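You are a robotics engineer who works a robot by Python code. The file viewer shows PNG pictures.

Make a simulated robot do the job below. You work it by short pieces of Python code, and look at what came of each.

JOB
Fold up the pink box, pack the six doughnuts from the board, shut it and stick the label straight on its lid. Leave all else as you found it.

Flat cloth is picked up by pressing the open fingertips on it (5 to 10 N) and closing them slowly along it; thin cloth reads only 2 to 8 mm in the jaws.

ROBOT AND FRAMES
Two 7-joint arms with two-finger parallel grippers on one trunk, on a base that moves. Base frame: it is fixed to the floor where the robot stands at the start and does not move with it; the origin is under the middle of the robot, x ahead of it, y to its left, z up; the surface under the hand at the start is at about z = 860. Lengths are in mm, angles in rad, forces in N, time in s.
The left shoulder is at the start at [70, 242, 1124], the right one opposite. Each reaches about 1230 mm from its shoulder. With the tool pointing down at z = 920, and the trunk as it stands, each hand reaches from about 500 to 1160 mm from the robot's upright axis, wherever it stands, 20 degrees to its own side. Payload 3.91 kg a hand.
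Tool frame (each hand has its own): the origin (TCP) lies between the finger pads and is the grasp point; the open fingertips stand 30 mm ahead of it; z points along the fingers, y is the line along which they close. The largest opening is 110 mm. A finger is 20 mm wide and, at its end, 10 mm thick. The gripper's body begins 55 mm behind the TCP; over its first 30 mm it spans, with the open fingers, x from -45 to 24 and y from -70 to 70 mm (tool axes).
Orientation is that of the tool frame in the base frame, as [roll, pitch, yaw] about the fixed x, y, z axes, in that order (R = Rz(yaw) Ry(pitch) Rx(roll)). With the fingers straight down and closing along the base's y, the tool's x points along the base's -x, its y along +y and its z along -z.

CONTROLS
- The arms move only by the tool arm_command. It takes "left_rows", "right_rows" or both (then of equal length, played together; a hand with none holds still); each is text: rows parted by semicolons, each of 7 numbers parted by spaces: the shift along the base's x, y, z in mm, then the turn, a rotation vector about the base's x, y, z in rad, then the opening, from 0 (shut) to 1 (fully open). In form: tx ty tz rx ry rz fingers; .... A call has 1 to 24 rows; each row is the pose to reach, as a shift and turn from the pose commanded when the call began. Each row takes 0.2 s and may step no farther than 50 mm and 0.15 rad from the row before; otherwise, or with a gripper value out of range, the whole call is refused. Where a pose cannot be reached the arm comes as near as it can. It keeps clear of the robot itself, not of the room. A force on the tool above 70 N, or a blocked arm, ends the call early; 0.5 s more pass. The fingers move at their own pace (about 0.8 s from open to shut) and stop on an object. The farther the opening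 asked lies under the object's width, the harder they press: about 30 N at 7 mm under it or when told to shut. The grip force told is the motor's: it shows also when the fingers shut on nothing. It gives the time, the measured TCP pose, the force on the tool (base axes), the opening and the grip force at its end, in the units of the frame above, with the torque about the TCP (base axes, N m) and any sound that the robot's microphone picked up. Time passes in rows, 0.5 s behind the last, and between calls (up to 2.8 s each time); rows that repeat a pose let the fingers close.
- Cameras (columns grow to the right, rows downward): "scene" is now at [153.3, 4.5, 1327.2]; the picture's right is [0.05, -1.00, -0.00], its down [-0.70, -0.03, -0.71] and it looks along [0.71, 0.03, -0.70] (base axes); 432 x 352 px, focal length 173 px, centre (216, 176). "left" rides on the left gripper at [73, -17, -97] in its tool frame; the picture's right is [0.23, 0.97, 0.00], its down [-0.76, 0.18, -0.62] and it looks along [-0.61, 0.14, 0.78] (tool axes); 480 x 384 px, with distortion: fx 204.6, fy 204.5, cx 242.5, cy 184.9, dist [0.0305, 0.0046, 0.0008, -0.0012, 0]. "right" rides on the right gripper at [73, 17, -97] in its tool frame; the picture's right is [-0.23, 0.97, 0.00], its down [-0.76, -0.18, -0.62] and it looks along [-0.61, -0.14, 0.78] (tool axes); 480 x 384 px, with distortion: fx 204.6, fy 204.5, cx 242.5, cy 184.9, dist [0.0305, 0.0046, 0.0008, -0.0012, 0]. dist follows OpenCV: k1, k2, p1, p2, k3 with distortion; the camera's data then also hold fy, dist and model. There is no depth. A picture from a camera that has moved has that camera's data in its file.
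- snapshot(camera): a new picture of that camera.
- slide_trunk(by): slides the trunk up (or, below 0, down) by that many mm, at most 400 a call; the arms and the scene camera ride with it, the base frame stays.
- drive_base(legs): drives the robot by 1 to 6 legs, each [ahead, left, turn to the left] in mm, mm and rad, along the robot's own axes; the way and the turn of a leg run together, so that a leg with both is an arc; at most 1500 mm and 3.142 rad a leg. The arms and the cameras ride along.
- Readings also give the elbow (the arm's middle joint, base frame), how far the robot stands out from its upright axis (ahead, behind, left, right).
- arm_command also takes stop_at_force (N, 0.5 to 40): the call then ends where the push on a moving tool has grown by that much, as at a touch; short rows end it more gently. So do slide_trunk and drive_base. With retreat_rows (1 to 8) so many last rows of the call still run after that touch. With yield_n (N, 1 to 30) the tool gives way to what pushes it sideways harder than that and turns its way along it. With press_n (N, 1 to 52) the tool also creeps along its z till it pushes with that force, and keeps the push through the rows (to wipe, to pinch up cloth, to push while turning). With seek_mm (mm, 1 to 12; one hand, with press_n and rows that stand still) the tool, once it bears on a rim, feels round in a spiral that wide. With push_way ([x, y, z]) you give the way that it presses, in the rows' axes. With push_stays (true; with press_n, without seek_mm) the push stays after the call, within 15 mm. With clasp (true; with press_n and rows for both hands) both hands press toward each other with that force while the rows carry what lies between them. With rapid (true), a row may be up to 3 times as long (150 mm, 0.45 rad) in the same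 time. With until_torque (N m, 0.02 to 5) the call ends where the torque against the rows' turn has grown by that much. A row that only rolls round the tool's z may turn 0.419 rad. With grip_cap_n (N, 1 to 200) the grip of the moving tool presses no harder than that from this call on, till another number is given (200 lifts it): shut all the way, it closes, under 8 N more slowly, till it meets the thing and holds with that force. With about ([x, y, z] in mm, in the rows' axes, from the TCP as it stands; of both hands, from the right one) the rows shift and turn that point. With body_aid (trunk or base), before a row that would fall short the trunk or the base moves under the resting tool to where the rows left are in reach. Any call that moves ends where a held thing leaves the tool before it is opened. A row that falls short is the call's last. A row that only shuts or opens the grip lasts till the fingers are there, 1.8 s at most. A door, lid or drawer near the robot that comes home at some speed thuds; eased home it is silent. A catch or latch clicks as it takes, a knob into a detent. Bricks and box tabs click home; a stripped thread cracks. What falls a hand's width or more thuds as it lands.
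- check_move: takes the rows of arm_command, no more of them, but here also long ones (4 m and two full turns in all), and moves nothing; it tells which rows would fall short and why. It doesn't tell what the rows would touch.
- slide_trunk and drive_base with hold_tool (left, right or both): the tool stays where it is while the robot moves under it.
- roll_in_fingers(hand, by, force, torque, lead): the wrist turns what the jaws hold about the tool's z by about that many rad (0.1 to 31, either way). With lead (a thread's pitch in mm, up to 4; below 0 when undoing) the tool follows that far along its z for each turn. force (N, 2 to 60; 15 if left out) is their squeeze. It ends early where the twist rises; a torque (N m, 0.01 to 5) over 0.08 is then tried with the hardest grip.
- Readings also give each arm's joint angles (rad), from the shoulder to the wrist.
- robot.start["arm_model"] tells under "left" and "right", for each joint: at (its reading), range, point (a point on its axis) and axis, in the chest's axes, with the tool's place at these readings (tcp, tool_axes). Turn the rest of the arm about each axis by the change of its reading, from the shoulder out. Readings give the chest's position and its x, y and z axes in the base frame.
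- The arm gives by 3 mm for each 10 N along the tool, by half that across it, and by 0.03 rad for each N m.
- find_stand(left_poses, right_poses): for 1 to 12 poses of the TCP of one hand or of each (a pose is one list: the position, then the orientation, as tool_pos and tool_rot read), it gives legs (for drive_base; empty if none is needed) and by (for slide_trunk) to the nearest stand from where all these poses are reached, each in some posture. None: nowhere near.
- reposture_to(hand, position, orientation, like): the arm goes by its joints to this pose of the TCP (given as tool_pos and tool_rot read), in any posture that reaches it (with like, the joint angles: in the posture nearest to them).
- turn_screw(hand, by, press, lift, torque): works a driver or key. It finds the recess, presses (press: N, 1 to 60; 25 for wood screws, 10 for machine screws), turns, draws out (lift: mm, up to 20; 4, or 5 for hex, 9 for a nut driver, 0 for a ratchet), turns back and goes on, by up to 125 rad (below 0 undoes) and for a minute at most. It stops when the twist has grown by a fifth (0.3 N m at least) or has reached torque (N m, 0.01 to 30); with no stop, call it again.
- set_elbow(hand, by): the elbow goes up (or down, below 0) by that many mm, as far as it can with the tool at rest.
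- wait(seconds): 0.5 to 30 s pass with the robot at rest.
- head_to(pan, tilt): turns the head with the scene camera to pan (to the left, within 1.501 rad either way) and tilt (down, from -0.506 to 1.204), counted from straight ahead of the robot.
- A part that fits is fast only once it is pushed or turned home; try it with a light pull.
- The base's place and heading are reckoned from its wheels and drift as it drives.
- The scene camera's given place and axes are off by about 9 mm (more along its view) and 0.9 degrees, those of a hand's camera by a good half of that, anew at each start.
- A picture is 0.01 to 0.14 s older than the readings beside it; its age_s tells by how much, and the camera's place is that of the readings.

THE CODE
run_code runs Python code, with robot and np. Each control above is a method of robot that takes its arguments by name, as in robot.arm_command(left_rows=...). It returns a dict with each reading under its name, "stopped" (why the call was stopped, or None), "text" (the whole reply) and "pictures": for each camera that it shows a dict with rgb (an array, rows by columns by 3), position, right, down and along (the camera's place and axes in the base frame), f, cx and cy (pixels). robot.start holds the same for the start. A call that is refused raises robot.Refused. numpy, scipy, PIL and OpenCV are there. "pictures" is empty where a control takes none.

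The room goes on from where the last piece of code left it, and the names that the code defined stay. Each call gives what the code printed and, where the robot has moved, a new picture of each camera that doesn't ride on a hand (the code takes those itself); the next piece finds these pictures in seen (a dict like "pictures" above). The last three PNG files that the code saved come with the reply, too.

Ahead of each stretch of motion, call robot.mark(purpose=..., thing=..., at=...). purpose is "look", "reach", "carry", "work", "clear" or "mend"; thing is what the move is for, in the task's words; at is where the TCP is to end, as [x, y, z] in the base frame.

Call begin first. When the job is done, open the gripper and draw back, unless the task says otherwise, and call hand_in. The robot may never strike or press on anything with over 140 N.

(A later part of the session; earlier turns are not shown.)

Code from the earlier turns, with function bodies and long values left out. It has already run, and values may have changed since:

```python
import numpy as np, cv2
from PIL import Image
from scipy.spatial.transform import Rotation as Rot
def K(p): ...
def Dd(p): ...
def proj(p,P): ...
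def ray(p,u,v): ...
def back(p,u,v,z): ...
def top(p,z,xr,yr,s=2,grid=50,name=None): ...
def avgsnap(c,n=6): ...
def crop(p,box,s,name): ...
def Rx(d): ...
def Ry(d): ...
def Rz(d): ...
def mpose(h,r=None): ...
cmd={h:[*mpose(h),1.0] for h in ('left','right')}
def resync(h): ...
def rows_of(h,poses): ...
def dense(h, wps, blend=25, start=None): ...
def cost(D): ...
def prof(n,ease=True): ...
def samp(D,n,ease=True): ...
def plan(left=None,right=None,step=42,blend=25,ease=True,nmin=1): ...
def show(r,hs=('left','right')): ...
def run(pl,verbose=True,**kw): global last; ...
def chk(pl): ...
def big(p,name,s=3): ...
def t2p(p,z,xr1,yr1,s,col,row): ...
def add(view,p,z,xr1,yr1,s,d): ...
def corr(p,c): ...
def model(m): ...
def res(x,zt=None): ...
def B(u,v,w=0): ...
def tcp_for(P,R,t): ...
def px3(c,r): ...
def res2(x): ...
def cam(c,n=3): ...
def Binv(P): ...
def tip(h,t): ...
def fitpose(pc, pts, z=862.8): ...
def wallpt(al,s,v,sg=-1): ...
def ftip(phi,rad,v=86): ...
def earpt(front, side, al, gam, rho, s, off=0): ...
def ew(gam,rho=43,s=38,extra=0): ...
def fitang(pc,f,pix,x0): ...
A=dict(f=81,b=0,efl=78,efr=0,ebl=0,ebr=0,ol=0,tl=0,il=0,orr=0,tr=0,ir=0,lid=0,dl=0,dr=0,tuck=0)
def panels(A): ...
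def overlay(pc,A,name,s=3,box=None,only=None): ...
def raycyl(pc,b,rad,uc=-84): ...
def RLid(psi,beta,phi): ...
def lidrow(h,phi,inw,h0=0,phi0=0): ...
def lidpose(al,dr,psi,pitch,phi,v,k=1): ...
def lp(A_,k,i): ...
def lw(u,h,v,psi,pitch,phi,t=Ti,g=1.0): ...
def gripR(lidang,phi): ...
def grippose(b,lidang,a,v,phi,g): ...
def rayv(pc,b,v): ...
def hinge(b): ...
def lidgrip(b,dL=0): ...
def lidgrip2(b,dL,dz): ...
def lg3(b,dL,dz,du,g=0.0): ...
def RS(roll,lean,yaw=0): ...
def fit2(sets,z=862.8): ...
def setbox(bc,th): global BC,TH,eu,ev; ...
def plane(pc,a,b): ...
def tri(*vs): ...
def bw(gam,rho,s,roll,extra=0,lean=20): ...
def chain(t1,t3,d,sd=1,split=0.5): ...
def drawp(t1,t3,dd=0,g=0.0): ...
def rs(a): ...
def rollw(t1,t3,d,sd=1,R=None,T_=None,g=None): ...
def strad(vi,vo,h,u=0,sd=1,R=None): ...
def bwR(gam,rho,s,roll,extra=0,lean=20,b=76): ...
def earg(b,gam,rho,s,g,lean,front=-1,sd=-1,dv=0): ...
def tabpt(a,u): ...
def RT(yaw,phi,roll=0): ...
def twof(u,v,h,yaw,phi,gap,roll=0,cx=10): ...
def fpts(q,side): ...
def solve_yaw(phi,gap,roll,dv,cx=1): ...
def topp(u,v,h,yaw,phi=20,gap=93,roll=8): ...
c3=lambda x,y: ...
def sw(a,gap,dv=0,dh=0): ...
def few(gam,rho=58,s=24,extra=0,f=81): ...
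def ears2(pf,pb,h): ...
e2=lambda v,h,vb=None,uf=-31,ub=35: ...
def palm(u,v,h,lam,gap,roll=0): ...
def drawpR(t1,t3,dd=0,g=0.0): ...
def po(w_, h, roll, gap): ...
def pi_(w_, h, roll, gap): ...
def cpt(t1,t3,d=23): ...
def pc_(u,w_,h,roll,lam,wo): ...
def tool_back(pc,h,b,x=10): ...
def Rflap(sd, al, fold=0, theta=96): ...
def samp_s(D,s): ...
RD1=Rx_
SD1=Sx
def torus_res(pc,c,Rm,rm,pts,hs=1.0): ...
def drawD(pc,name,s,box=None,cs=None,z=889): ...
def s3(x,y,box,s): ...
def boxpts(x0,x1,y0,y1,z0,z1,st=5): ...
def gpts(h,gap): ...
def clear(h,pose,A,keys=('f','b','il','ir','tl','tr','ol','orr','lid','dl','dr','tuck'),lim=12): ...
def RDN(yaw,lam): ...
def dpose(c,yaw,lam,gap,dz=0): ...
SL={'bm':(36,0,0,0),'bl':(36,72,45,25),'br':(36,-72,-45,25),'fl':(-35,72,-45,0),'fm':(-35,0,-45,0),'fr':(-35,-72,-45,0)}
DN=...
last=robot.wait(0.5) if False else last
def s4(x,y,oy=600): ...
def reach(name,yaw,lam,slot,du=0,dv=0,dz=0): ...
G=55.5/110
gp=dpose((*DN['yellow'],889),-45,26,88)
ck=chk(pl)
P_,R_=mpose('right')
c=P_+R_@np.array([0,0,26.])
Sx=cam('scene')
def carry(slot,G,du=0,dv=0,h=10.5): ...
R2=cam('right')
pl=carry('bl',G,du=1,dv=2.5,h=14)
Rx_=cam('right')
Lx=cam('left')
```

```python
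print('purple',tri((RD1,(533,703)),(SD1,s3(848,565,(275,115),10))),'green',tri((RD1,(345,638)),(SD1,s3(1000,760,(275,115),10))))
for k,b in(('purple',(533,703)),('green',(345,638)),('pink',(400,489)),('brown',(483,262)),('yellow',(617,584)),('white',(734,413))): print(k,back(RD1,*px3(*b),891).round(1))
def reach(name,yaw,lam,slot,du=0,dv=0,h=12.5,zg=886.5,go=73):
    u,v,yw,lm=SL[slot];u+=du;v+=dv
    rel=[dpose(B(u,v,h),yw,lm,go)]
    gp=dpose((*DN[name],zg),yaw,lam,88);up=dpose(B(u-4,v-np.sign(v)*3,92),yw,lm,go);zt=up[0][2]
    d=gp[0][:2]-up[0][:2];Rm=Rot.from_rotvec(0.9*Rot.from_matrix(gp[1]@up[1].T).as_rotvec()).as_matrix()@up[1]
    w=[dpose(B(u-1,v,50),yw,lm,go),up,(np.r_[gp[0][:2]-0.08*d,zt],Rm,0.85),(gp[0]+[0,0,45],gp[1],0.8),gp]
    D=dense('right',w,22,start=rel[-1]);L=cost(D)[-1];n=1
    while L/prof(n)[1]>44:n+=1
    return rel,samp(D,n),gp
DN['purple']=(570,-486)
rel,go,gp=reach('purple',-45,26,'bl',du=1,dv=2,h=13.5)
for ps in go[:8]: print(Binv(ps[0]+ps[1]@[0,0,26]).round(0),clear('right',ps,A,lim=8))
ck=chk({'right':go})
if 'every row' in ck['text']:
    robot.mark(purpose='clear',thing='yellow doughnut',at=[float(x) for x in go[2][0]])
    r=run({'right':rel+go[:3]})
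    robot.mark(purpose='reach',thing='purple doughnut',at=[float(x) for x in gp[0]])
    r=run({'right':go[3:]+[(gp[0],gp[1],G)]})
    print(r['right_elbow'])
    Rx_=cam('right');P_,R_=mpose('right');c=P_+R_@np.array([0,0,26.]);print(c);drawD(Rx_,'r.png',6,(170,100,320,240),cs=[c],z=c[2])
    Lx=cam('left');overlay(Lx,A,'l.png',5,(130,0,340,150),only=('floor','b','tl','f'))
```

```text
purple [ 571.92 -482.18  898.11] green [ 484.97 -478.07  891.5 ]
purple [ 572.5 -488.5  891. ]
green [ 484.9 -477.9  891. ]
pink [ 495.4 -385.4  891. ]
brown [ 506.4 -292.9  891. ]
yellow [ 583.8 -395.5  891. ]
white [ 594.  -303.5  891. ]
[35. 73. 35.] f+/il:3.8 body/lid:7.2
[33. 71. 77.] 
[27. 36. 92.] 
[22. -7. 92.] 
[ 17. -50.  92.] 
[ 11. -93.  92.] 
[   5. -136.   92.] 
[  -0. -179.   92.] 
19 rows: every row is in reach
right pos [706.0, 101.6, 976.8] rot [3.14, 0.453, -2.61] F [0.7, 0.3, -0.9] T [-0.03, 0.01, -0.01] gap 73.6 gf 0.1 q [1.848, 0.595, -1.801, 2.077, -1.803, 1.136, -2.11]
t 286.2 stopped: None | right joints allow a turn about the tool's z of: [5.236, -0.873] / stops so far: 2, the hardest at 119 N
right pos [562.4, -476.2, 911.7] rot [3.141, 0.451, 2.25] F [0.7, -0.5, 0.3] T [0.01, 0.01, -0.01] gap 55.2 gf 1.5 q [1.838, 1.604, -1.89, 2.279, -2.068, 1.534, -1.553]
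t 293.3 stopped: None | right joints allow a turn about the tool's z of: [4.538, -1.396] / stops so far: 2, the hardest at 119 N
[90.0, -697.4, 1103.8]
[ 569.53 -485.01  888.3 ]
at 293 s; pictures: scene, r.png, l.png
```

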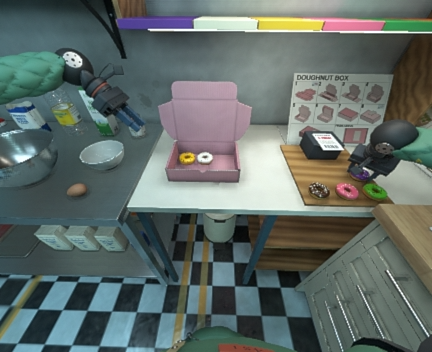

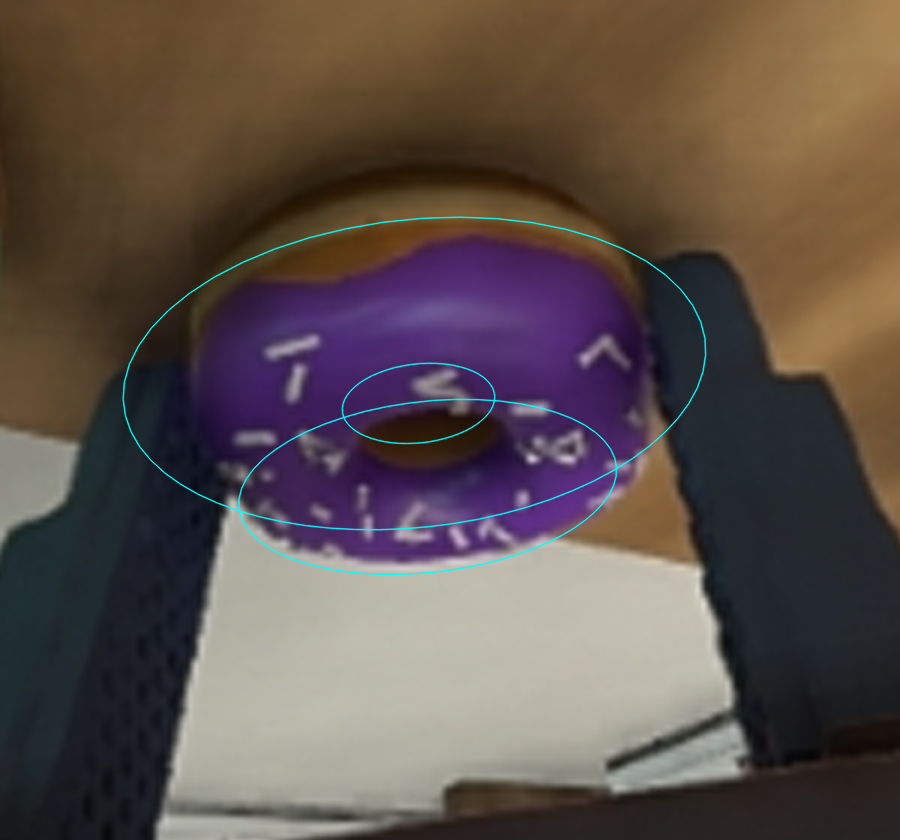

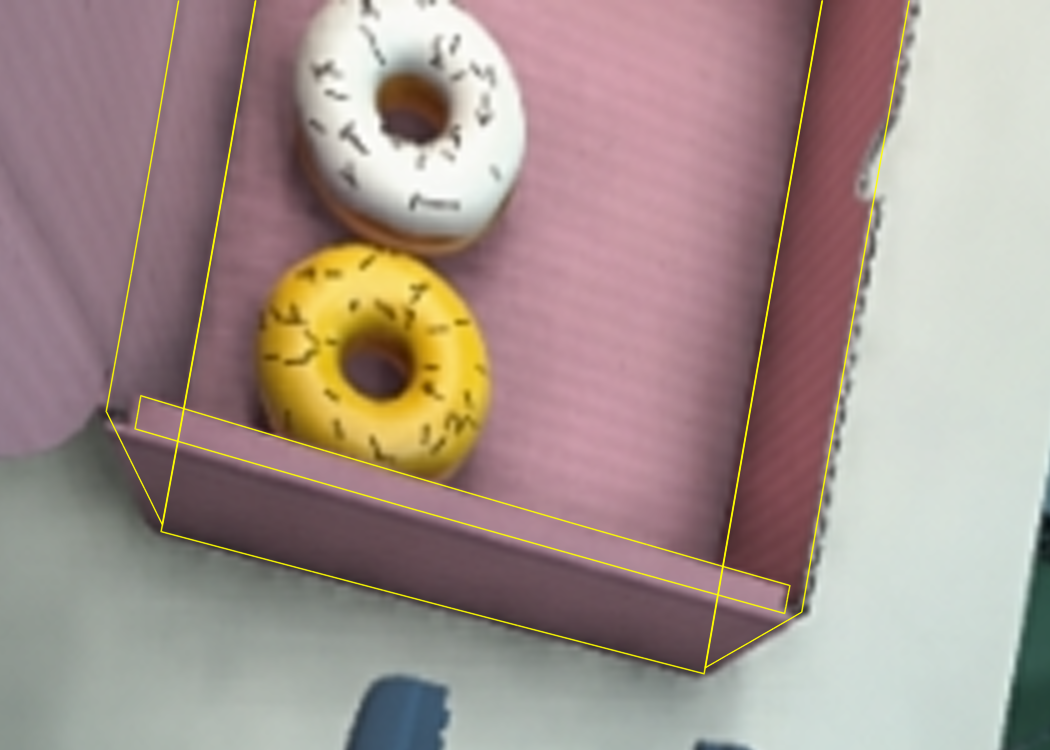

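```python
for k,b in(('white',(412,108)),('yellow',(377,365))): print(k,Binv(back(Lx,*px3(*s3(*b,(130,0),5)),878)).round(1))
pl=carry('br',G,du=0.5,dv=0,h=10.5)
for ps in pl['right'][-7:]: print(Binv(ps[0]+ps[1]@[0,0,26]).round(0),clear('right',ps,A,lim=8))
ck=chk(pl)
if 'every row' in ck['text']:
    robot.mark(purpose='carry',thing='purple doughnut',at=[float(x) for x in pl['right'][-1][0]])
    r=run(pl)
    Rx_=cam('right');overlay(Rx_,A,'r.png',3,only=('floor','b','il','ir','f'));print(Binv(tip('right',(0,0,26))))
```

```text
white [36.4 -2.4 15.2]
yellow [33.7 71.  15.2]
[  11. -179.  106.] 
[  18. -141.  106.] 
[  25. -103.  106.] 
[ 31. -70.  95.] 
[ 34. -71.  57.] 
[ 35. -72.  26.] body/lid:6.6
[ 35. -72.  10.] f+/floor:2.5 f-/floor:2.5 body/lid:5.0
18 rows: every row is in reach
right pos [707.0, 12.3, 898.1] rot [-3.142, 0.459, 2.321] F [-0.9, 0.2, 1.3] T [-0.01, -0.01, -0.01] gap 55.2 gf 0.6 q [1.785, 0.543, -1.895, 2.03, -1.85, 1.604, -0.827]
t 297.4 stopped: None | right joints allow a turn about the tool's z of: [4.014, -2.094] / stops so far: 2, the hardest at 119 N
[ 35.42 -67.9   11.99]
at 297 s; pictures: scene, r.png
```

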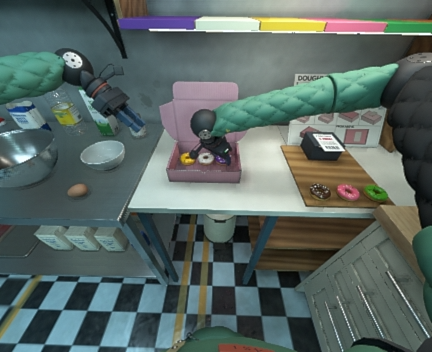

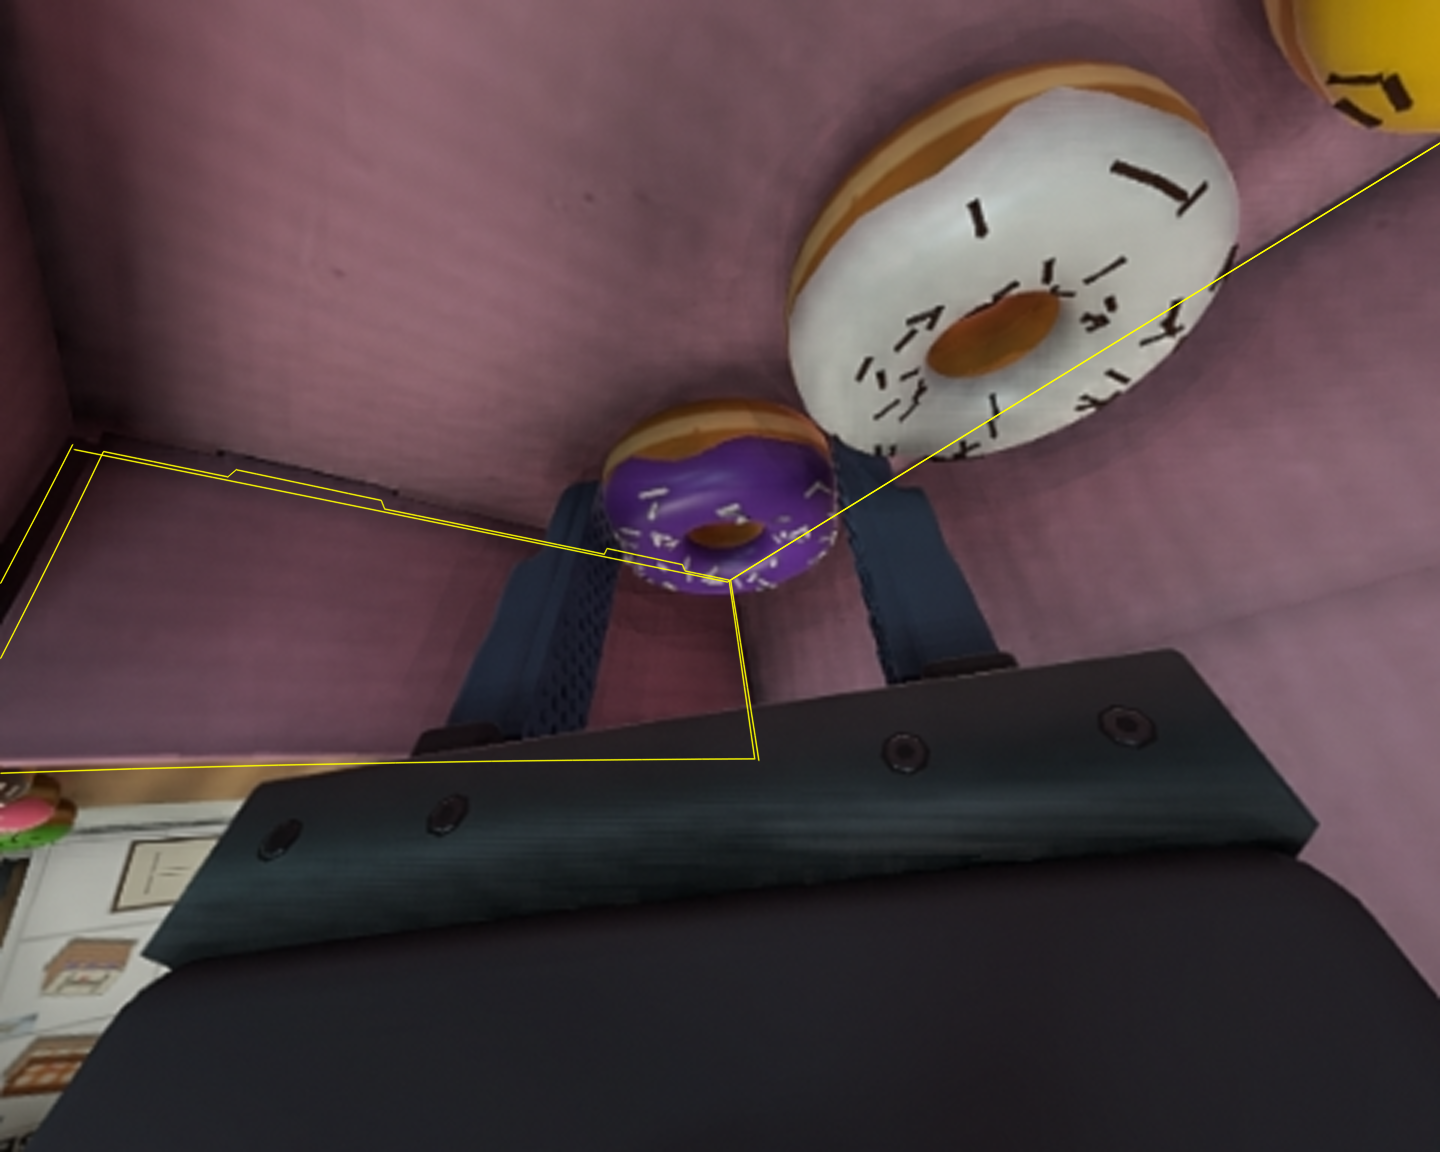

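```python
DN.update(brown=(506.4,-293),pink=(495.4,-385.4),green=(484.9,-477.9))
SL.update(fl=(-34.5,71,-45,0),fm=(-34.5,-1,-45,0),fr=(-34.5,-72,-45,0))
def fetch(name,prev,slot_prev,lam=0,**kw):
    rel,go,gp=reach(name,-45,lam,slot_prev,zg=887.5,**kw)
    ck=chk({'right':go})
    if 'every row' not in ck['text']: return None
    robot.mark(purpose='clear',thing=prev+' doughnut',at=[float(x) for x in go[2][0]])
    rows=rel+go+[(gp[0],gp[1],G)]
    r=run({'right':rows[:4]},verbose=False)
    if r['stopped']: show(r);return None
    robot.mark(purpose='reach',thing=name+' doughnut',at=[float(x) for x in gp[0]])
    r=run({'right':rows[4:]});print(r['right_elbow'])
    pc=cam('right');P_,R_=mpose('right');c=P_+R_@np.array([0,0,22.]);drawD(pc,'r0.png',5,(170,100,320,240),cs=[c],z=c[2])
    return r
def put(name,slot,**kw):
    pl=carry(slot,G,h=12,**kw);ck=chk(pl)
    if 'every row' not in ck['text']: return None
    robot.mark(purpose='carry',thing=name+' doughnut',at=[float(x) for x in pl['right'][-1][0]])
    r=run(pl);pc=cam('right');overlay(pc,A,'r.png',2,only=('floor','b','il','ir','f'));print(Binv(tip('right',(0,0,22))));return r
r=fetch('brown','purple','br',du=0.5,h=10.5)
if r and not r['stopped'] and r['right_gripper_force']>0.4:
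    r=put('brown','fl')
```

```text
13 rows: every row is in reach
right pos [505.8, -292.1, 911.2] rot [3.139, -0.002, 2.25] F [-0.8, 0.3, -0.2] T [-0.04, 0.01, 0.01] gap 55.3 gf 0.8 q [1.785, 1.421, -1.822, 2.396, -1.585, 1.515, -1.276]
t 305.9 stopped: None | right joints allow a turn about the tool's z of: [4.189, -1.571] / stops so far: 2, the hardest at 119 N
[189.2, -684.1, 1131.5]
17 rows: every row is in reach
right pos [661.0, 150.4, 898.9] rot [3.139, 0.0, 2.25] F [0.3, 0.6, 0.8] T [0.0, 0.01, -0.02] gap 55.3 gf 0.9 q [1.745, 0.415, -1.801, 1.93, -1.485, 1.363, -0.759]
t 310.4 stopped: None | right joints allow a turn about the tool's z of: [3.84, -2.094] / stops so far: 2, the hardest at 119 N
[-33.42  72.23  14.1 ]
at 311 s; pictures: scene, r0.png, r.png
```

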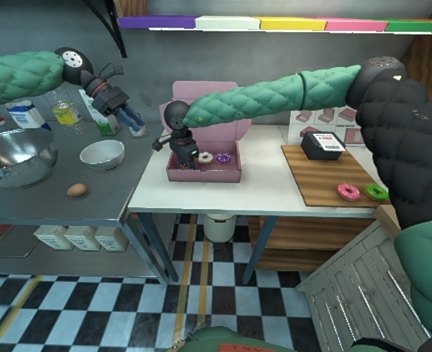

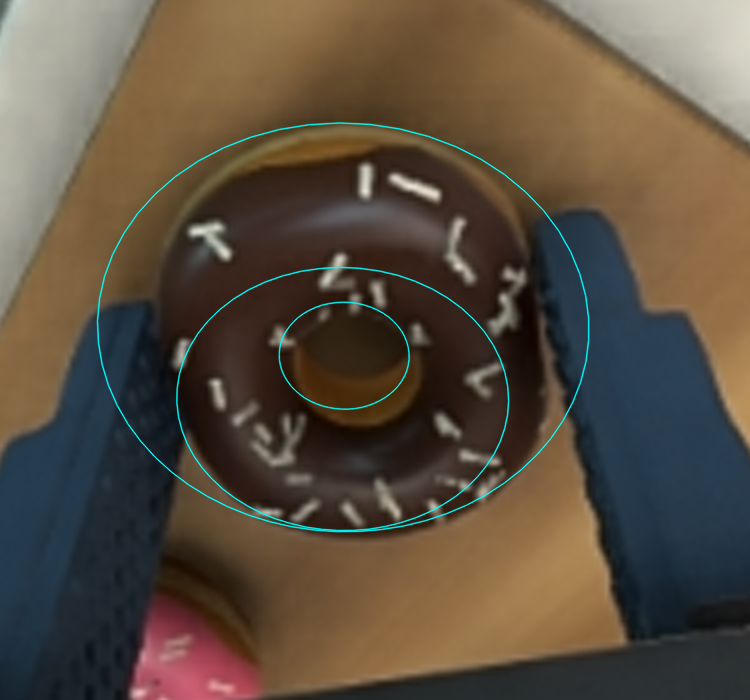

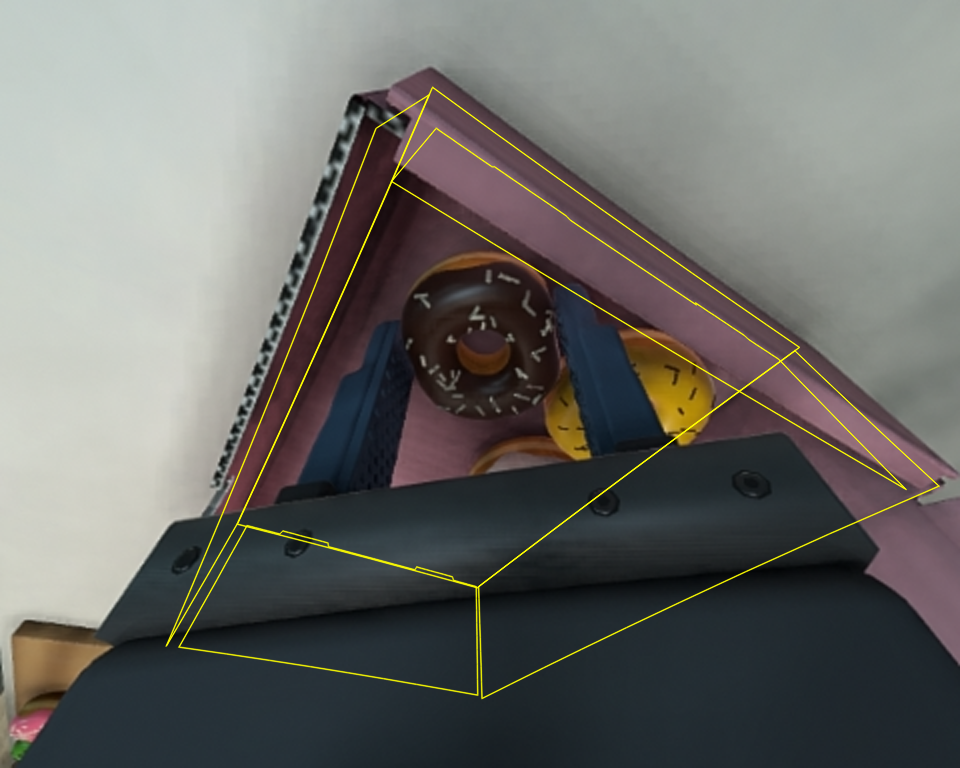

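```python
r=fetch('pink','brown','fl',h=12)
if r and not r['stopped'] and r['right_gripper_force']>0.4:
    Lx=cam('left');overlay(Lx,A,'l.png',5,(130,0,340,150),only=('floor','b','tl','f'))
    r=put('pink','fm')
```

```text
17 rows: every row is in reach
right pos [494.6, -384.7, 911.4] rot [3.14, -0.001, 2.255] F [1.3, -0.1, 0.2] T [-0.01, 0.02, 0.0] gap 53.7 gf 1.3 q [1.787, 1.597, -1.806, 2.339, -1.592, 1.553, -1.508]
t 319.9 stopped: None | right joints allow a turn about the tool's z of: [4.363, -1.396] / stops so far: 2, the hardest at 119 N
[94.3, -695.6, 1114.4]
17 rows: every row is in reach
right pos [652.4, 77.5, 898.0] rot [-3.141, 0.001, 2.252] F [-0.2, 0.1, 1.8] T [0.01, -0.02, 0.01] gap 53.3 gf 0.8 q [1.758, 0.552, -1.817, 2.023, -1.501, 1.368, -0.805]
t 324.8 stopped: None | right joints allow a turn about the tool's z of: [3.84, -2.094] / stops so far: 2, the hardest at 119 N
[-34.39  -1.24  13.2 ]
at 325 s; pictures: scene, r0.png, l.png, r.png
```

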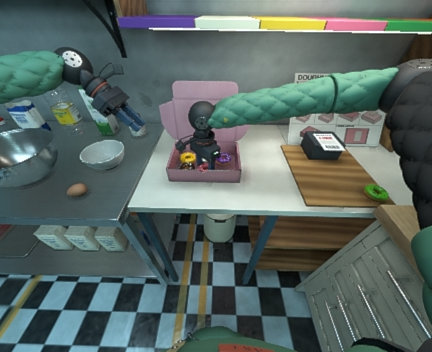

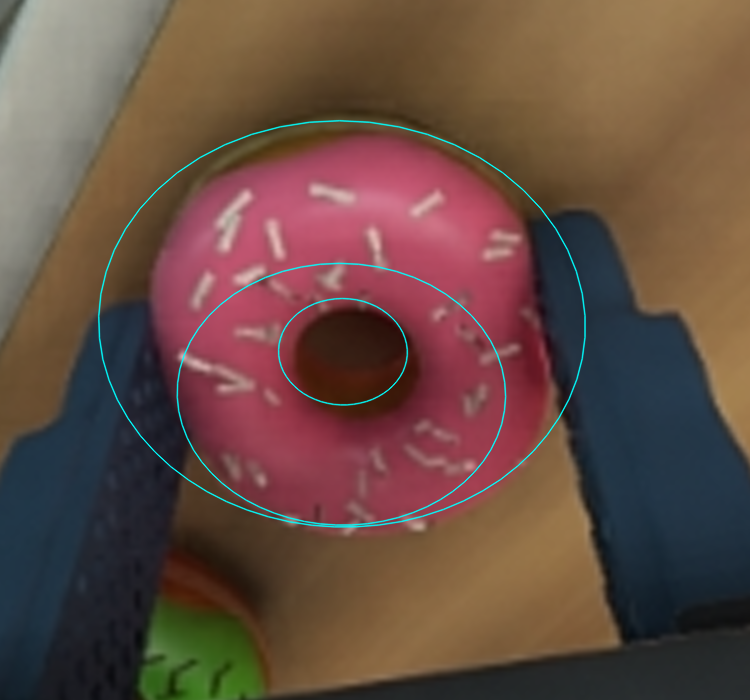

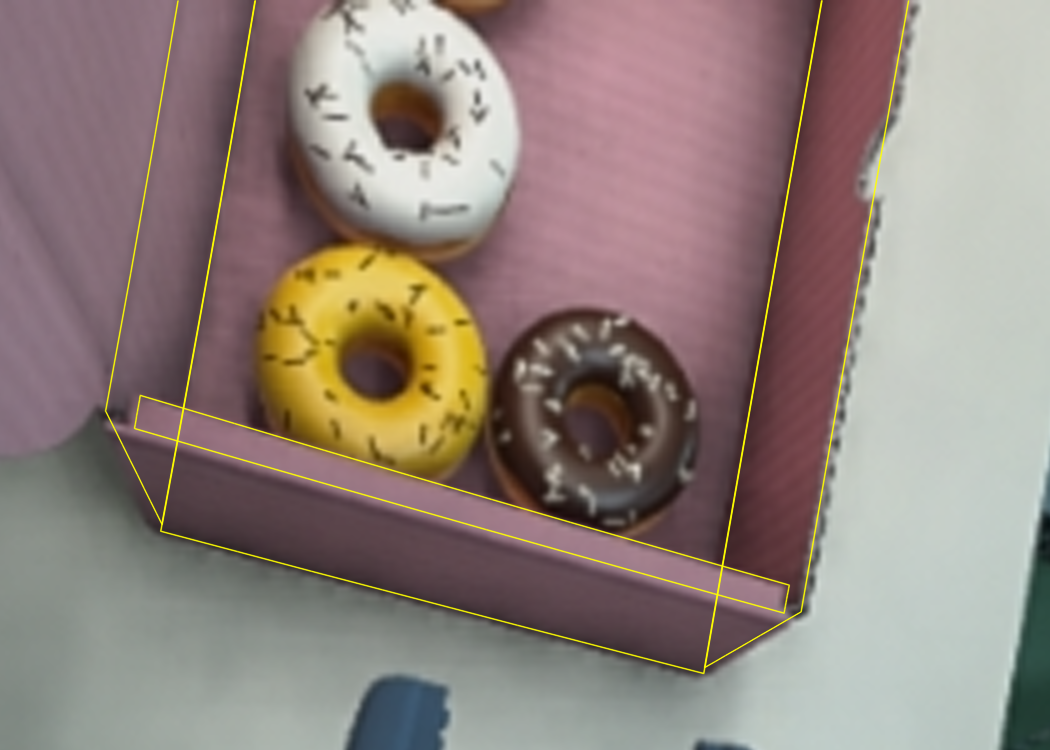

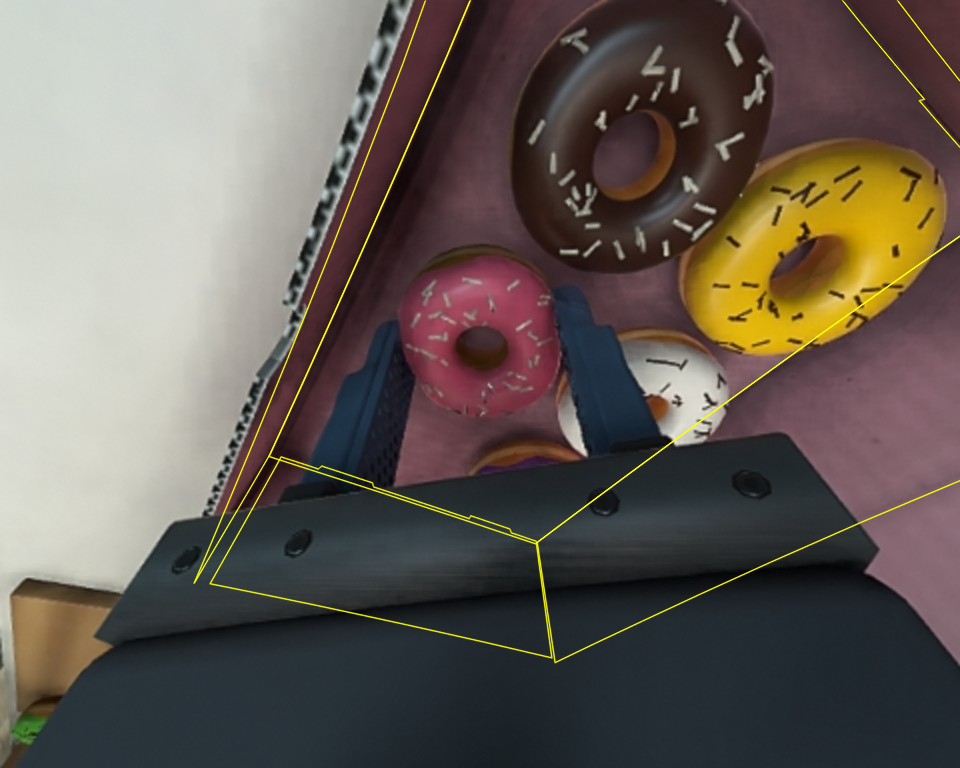

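```python
r=fetch('green','pink','fm',h=12)
if r and not r['stopped'] and r['right_gripper_force']>0.4:
    Sx=cam('scene');crop(Sx,(150,65,300,215),7,'s.png')
    r=put('green','fr',dv=0.5)
```

```text
18 rows: every row is in reach
right pos [484.6, -477.9, 910.4] rot [3.141, -0.006, 2.253] F [0.1, 0.1, -0.3] T [-0.02, 0.01, 0.0] gap 53.8 gf 0.6 q [1.892, 1.731, -1.881, 2.243, -1.606, 1.604, -1.733]
t 333.9 stopped: None | right joints allow a turn about the tool's z of: [4.712, -1.222] / stops so far: 2, the hardest at 119 N
[25.1, -693.9, 1088.7]
18 rows: every row is in reach
right pos [644.8, 11.2, 897.8] rot [-3.142, 0.0, 2.253] F [0.0, 0.2, 2.9] T [0.03, 0.0, -0.03] gap 55.6 gf 1.2 q [1.768, 0.684, -1.833, 2.091, -1.515, 1.374, -0.869]
t 338.0 stopped: None | right joints allow a turn about the tool's z of: [3.84, -2.094] / stops so far: 2, the hardest at 119 N
[-35.02 -67.94  13.  ]
at 338 s; pictures: scene, r0.png, s.png, r.png
```

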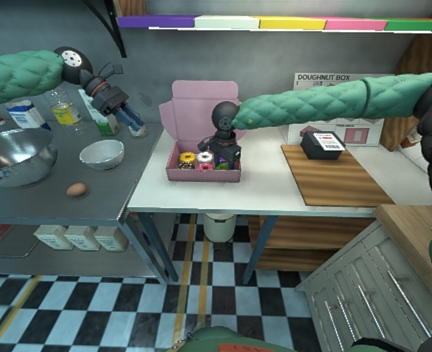

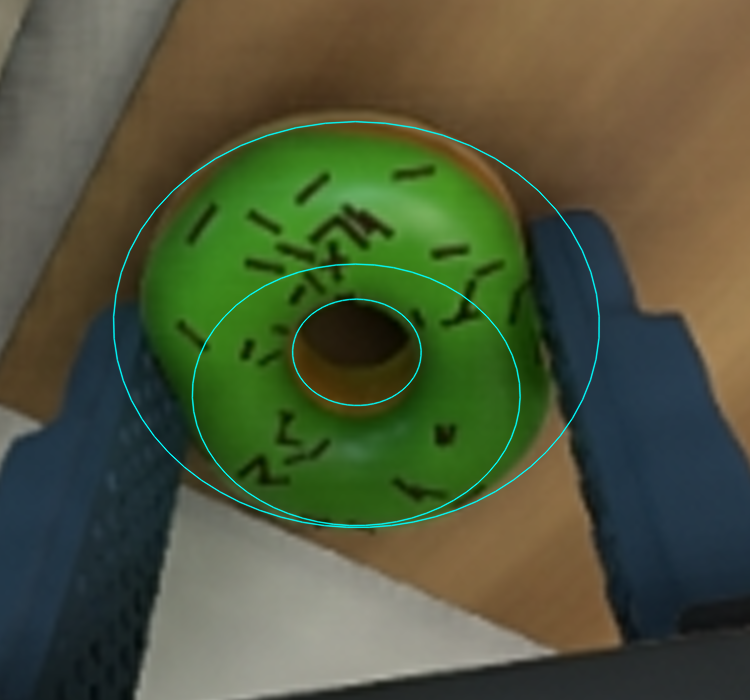

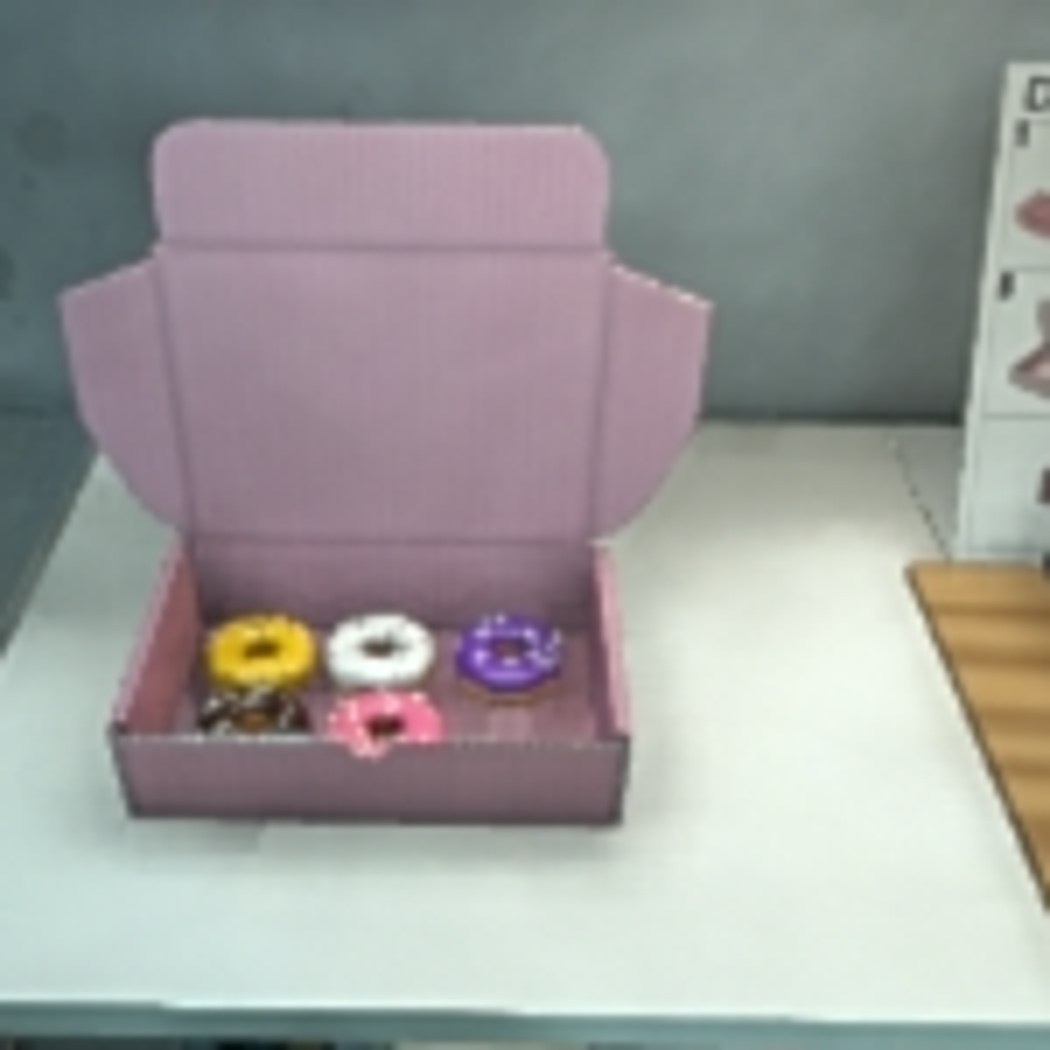

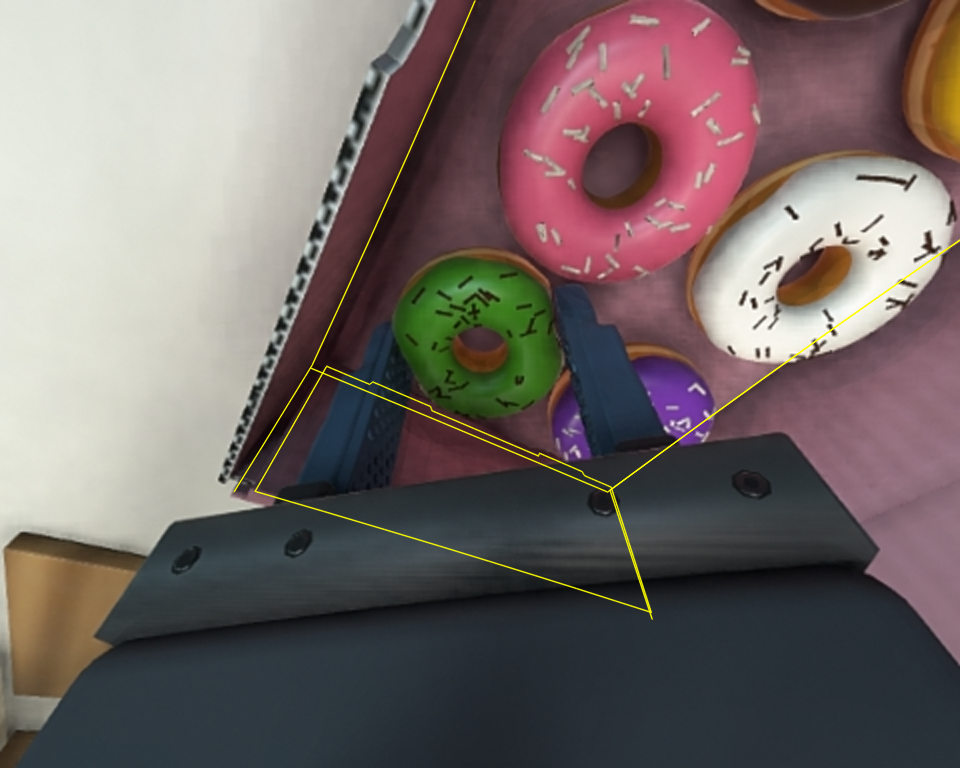

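```python
HU,HH=88.0,64.0
def lidf(theta):
    t=np.radians(theta);return np.array([HU,0,HH]),np.array([-np.cos(t),0,np.sin(t)]),np.array([-np.sin(t),0,-np.cos(t)])
def fpose(sd,al,fold,theta,a0,b0,gap,back_=0,flip=False,dn=0,vc=119):
    q0,d,n=lidf(theta);V=np.array([0,sd,0.]);f=np.radians(fold);e=np.cos(f)*V+np.sin(f)*n;m=-np.sin(f)*V+np.cos(f)*n
    R=Rflap(sd,al,fold,theta)
    if flip: R=R@Rz(180)
    P=B(*(q0+vc*V+a0*d+b0*e+dn*m));return (tcp_for(P,R,(0,0,30+back_)),R,gap/110)
def seq(sd,flip,al=40,a0=97,b0=30):
    return [fpose(sd,al,0,95,a0,b0,24,50,flip),fpose(sd,al,0,95,a0,b0,24,0,flip)]+[fpose(sd,al,f,95,a0,b0,0,0,flip) for f in(25,50,75,97)]+[fpose(sd,al,97,t,a0,b0,0,0,flip) for t in(80,65,55,46)]
for h,sd in(('left',1),('right',-1)):
    print(h,robot.check_move(**{h+'_rows':rows_of(h,seq(sd,False))})['text'])
print(last['left_joint angles'],last['right_joint angles'])
print(robot.start['arm_model']['left'])
```

```text
left left hand would fall short: row 4, 5, 6, 7, 8, 9, 10 (row 4: joint 3, 7 at its end (1 is at the shoulder); short by 4.0 mm and 0.052 rad; another posture of the arm reaches the last pose; with body_aid the robot looks for a place from which the rows are in reach)
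right every row is in reach
[1.834, 1.025, -1.716, 1.899, 2.309, -1.194, 2.265] [1.768, 0.684, -1.833, 2.091, -1.515, 1.374, -0.869]
{'at': [1.2809, 0.99135, -0.97354, 2.04465, 1.58127, -1.9511, 1.00723], 'range': [[-1.15192, 2.96706], [-0.40143, 2.56563], [-2.56563, 2.56563], [0.03491, 2.51327], [-2.86234, 2.86234], [-2.00713, 2.00713], [-3.00197, 3.00197]], 'point': [[59.6, 155.6, 1.3], [59.6, 242.3, 1.3], [145.0, 378.0, -23.2], [374.6, 678.0, -67.6], [484.2, 572.6, -6.1], [650.6, 306.2, 122.7], [651.5, 306.3, 67.7]], 'axis': [[0.0, -1.0, -0.0002], [0.2769, -0.0002, 0.9609], [-0.5261, -0.8368, 0.1515], [0.2232, -0.3078, -0.9249], [-0.4901, 0.7848, -0.3794], [-0.8449, -0.5347, -0.0147], [-0.0172, -0.0004, 0.9999]], 'slides': [False, False, False, False, False, False, False], 'tcp': [653.8, 306.3, -67.3], 'tool_axes': [[-0.9999, -0.0006, -0.0172], [-0.0006, 1.0, 0.0004], [0.0172, 0.0004, -0.9999]]}
at 338 s; pictures: scene
```

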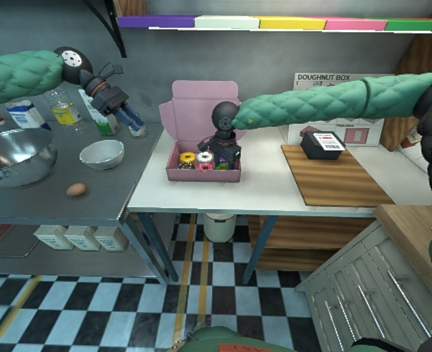

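```python
def Aat(theta,fold,tuck=0):
    a=dict(A);a.update(b=86.5,lid=180-theta-86.5,dl=fold,dr=fold,tuck=tuck);return a
GL=dict(al=44,a0=92,b0=31);GR=dict(al=40,a0=97,b0=30)
def FL(fold,th,gap,back_=0,**k): return fpose(1,GL['al'],fold,th,GL['a0'],GL['b0'],gap,back_,True,**k)
def FR(fold,th,gap,back_=0,**k): return fpose(-1,GR['al'],fold,th,GR['a0'],GR['b0'],gap,back_,False,**k)
pL,RL,gL=cmd['left'];pre=FL(0,95,26,55)
mid=((pL+pre[0])/2,RL@Rz(90),0.25)
print(robot.check_move(left_rows=rows_of('left',[mid,pre,FL(0,95,26)]+[FL(f,95,0) for f in(25,50,75,97)]+[FL(97,t,0) for t in(80,65,55,46)]))['text'])
for f,t in((0,95),(50,95),(97,95),(97,70),(97,55),(97,46),(97,42)):
    print(f,t,'L',clear('left',FL(f,t,2.3),Aat(t,f),keys=('f','b','tl','ol','lid','tuck'),lim=20),'| R',clear('right',FR(f,t,2.3),Aat(t,f),keys=('f','b','tr','orr','lid','tuck'),lim=20))
for tk in(30,50,70,90,105,115): print(tk,clear('left',FL(97,46,2.3),Aat(46,97,tk),keys=('tuck',),lim=25))
Lx=cam('left');overlay(Lx,Aat(95,0),'l.png',4,(10,0,340,150),only=('floor','b','tl','f','lid','dl'))
```

```text
left hand would fall short: row 2, 3, 4 (row 2: joint 5, 7 at its end (1 is at the shoulder); short by 23.0 mm and 1.92 rad; another posture of the arm reaches the last pose; with body_aid the robot looks for a place from which the rows are in reach)
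0 95 L  | R 
50 95 L  | R 
97 95 L  | R f-/lid:19.6
97 70 L  | R f-/lid:19.6
97 55 L  | R f-/lid:19.6
97 46 L cam/f:18.8 cam/floor:18.2 | R f-/lid:19.6 body/f:12.9 body/tr:14.6 body/orr:12.9
97 42 L body/f:10.3 body/tl:10.5 body/ol:9.5 cam/f:18.4 cam/floor:3.2 | R f-/lid:19.6 body/f:3.3 body/tr:9.3 body/orr:7.1
30 cam/floor:18.2
50 body/tuck:13.9 cam/floor:18.2
70 body/tuck:0.5 cam/floor:18.2
90 f+/tuck:23.1 f-/tuck:19.7 body/tuck:9.3 cam/floor:18.2
105 f+/tuck:16.2 f-/tuck:11.3 body/tuck:20.6 cam/floor:18.2
115 f+/tuck:13.8 f-/tuck:7.4 cam/floor:18.2
at 338 s; pictures: scene, l.png
```

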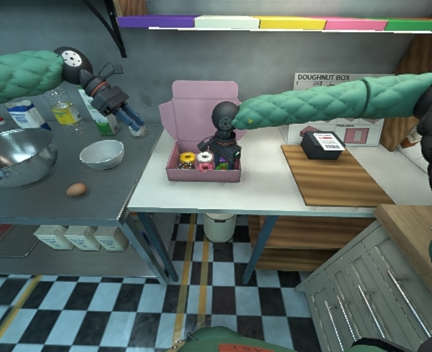

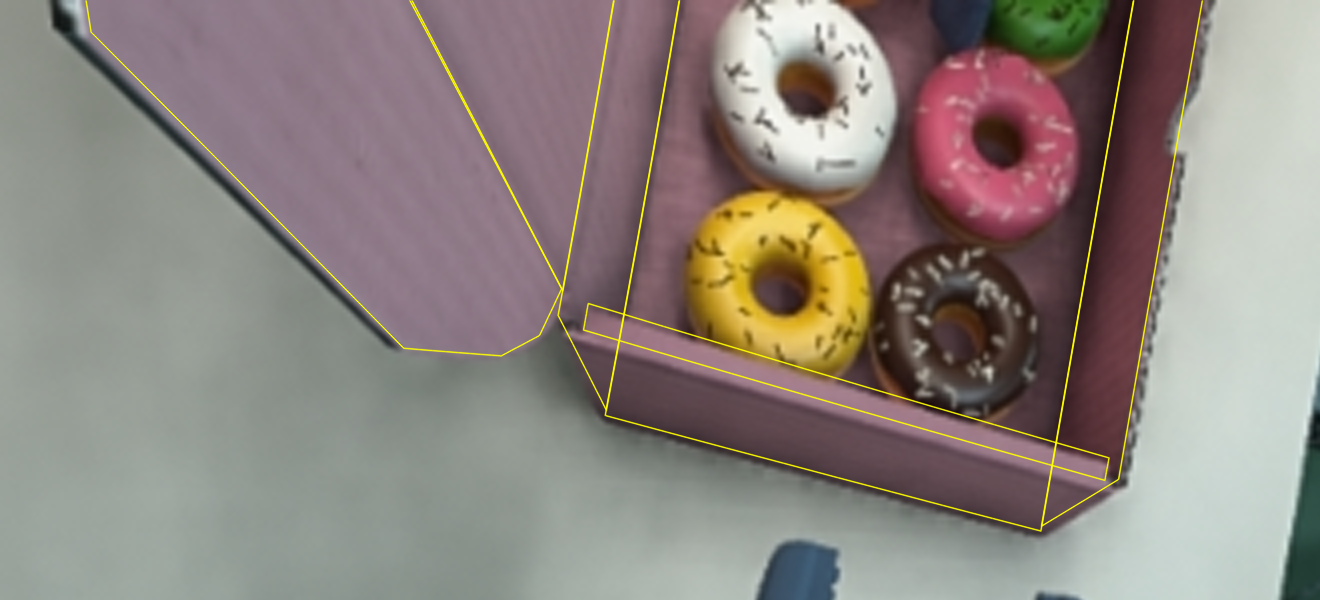

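```python
def drawG(pc,h,name,s,box,boxes,pose=None):
    P,R=pose or mpose(h);im=cv2.resize(pc['rgb'],None,fx=s,fy=s,interpolation=cv2.INTER_CUBIC)
    for (x0,x1,y0,y1,z0,z1) in boxes:
        c=np.array([[x,y,z] for x in(x0,x1) for y in(y0,y1) for z in(z0,z1)],float)
        for i in range(8):
            for j in range(i+1,8):
                if bin(i^j).count('1')==1:
                    uv=proj(pc,P+(c[i]+(c[j]-c[i])*np.linspace(0,1,7)[:,None])@R.T)*s+(s-1)/2
                    if np.abs(uv).max()<9000: cv2.polylines(im,[(uv*8).astype(np.int32)],False,(255,255,0),1,cv2.LINE_AA,3)
    Image.fromarray(im[box[1]*s:box[3]*s,box[0]*s:box[2]*s]).save(name)
Sx=cam('scene',6)
drawG(Sx,'left','s.png',11,(55,45,155,145),[(-45,24,-70,70,-85,-55)])
crop(Sx,(55,45,155,145),11,'s0.png')
drawG(Lx,'right','l.png',5,(140,0,400,120),[(-45,24,-70,70,-85,-55)])
```

```text
at 338 s; pictures: s.png, s0.png, l.png
```

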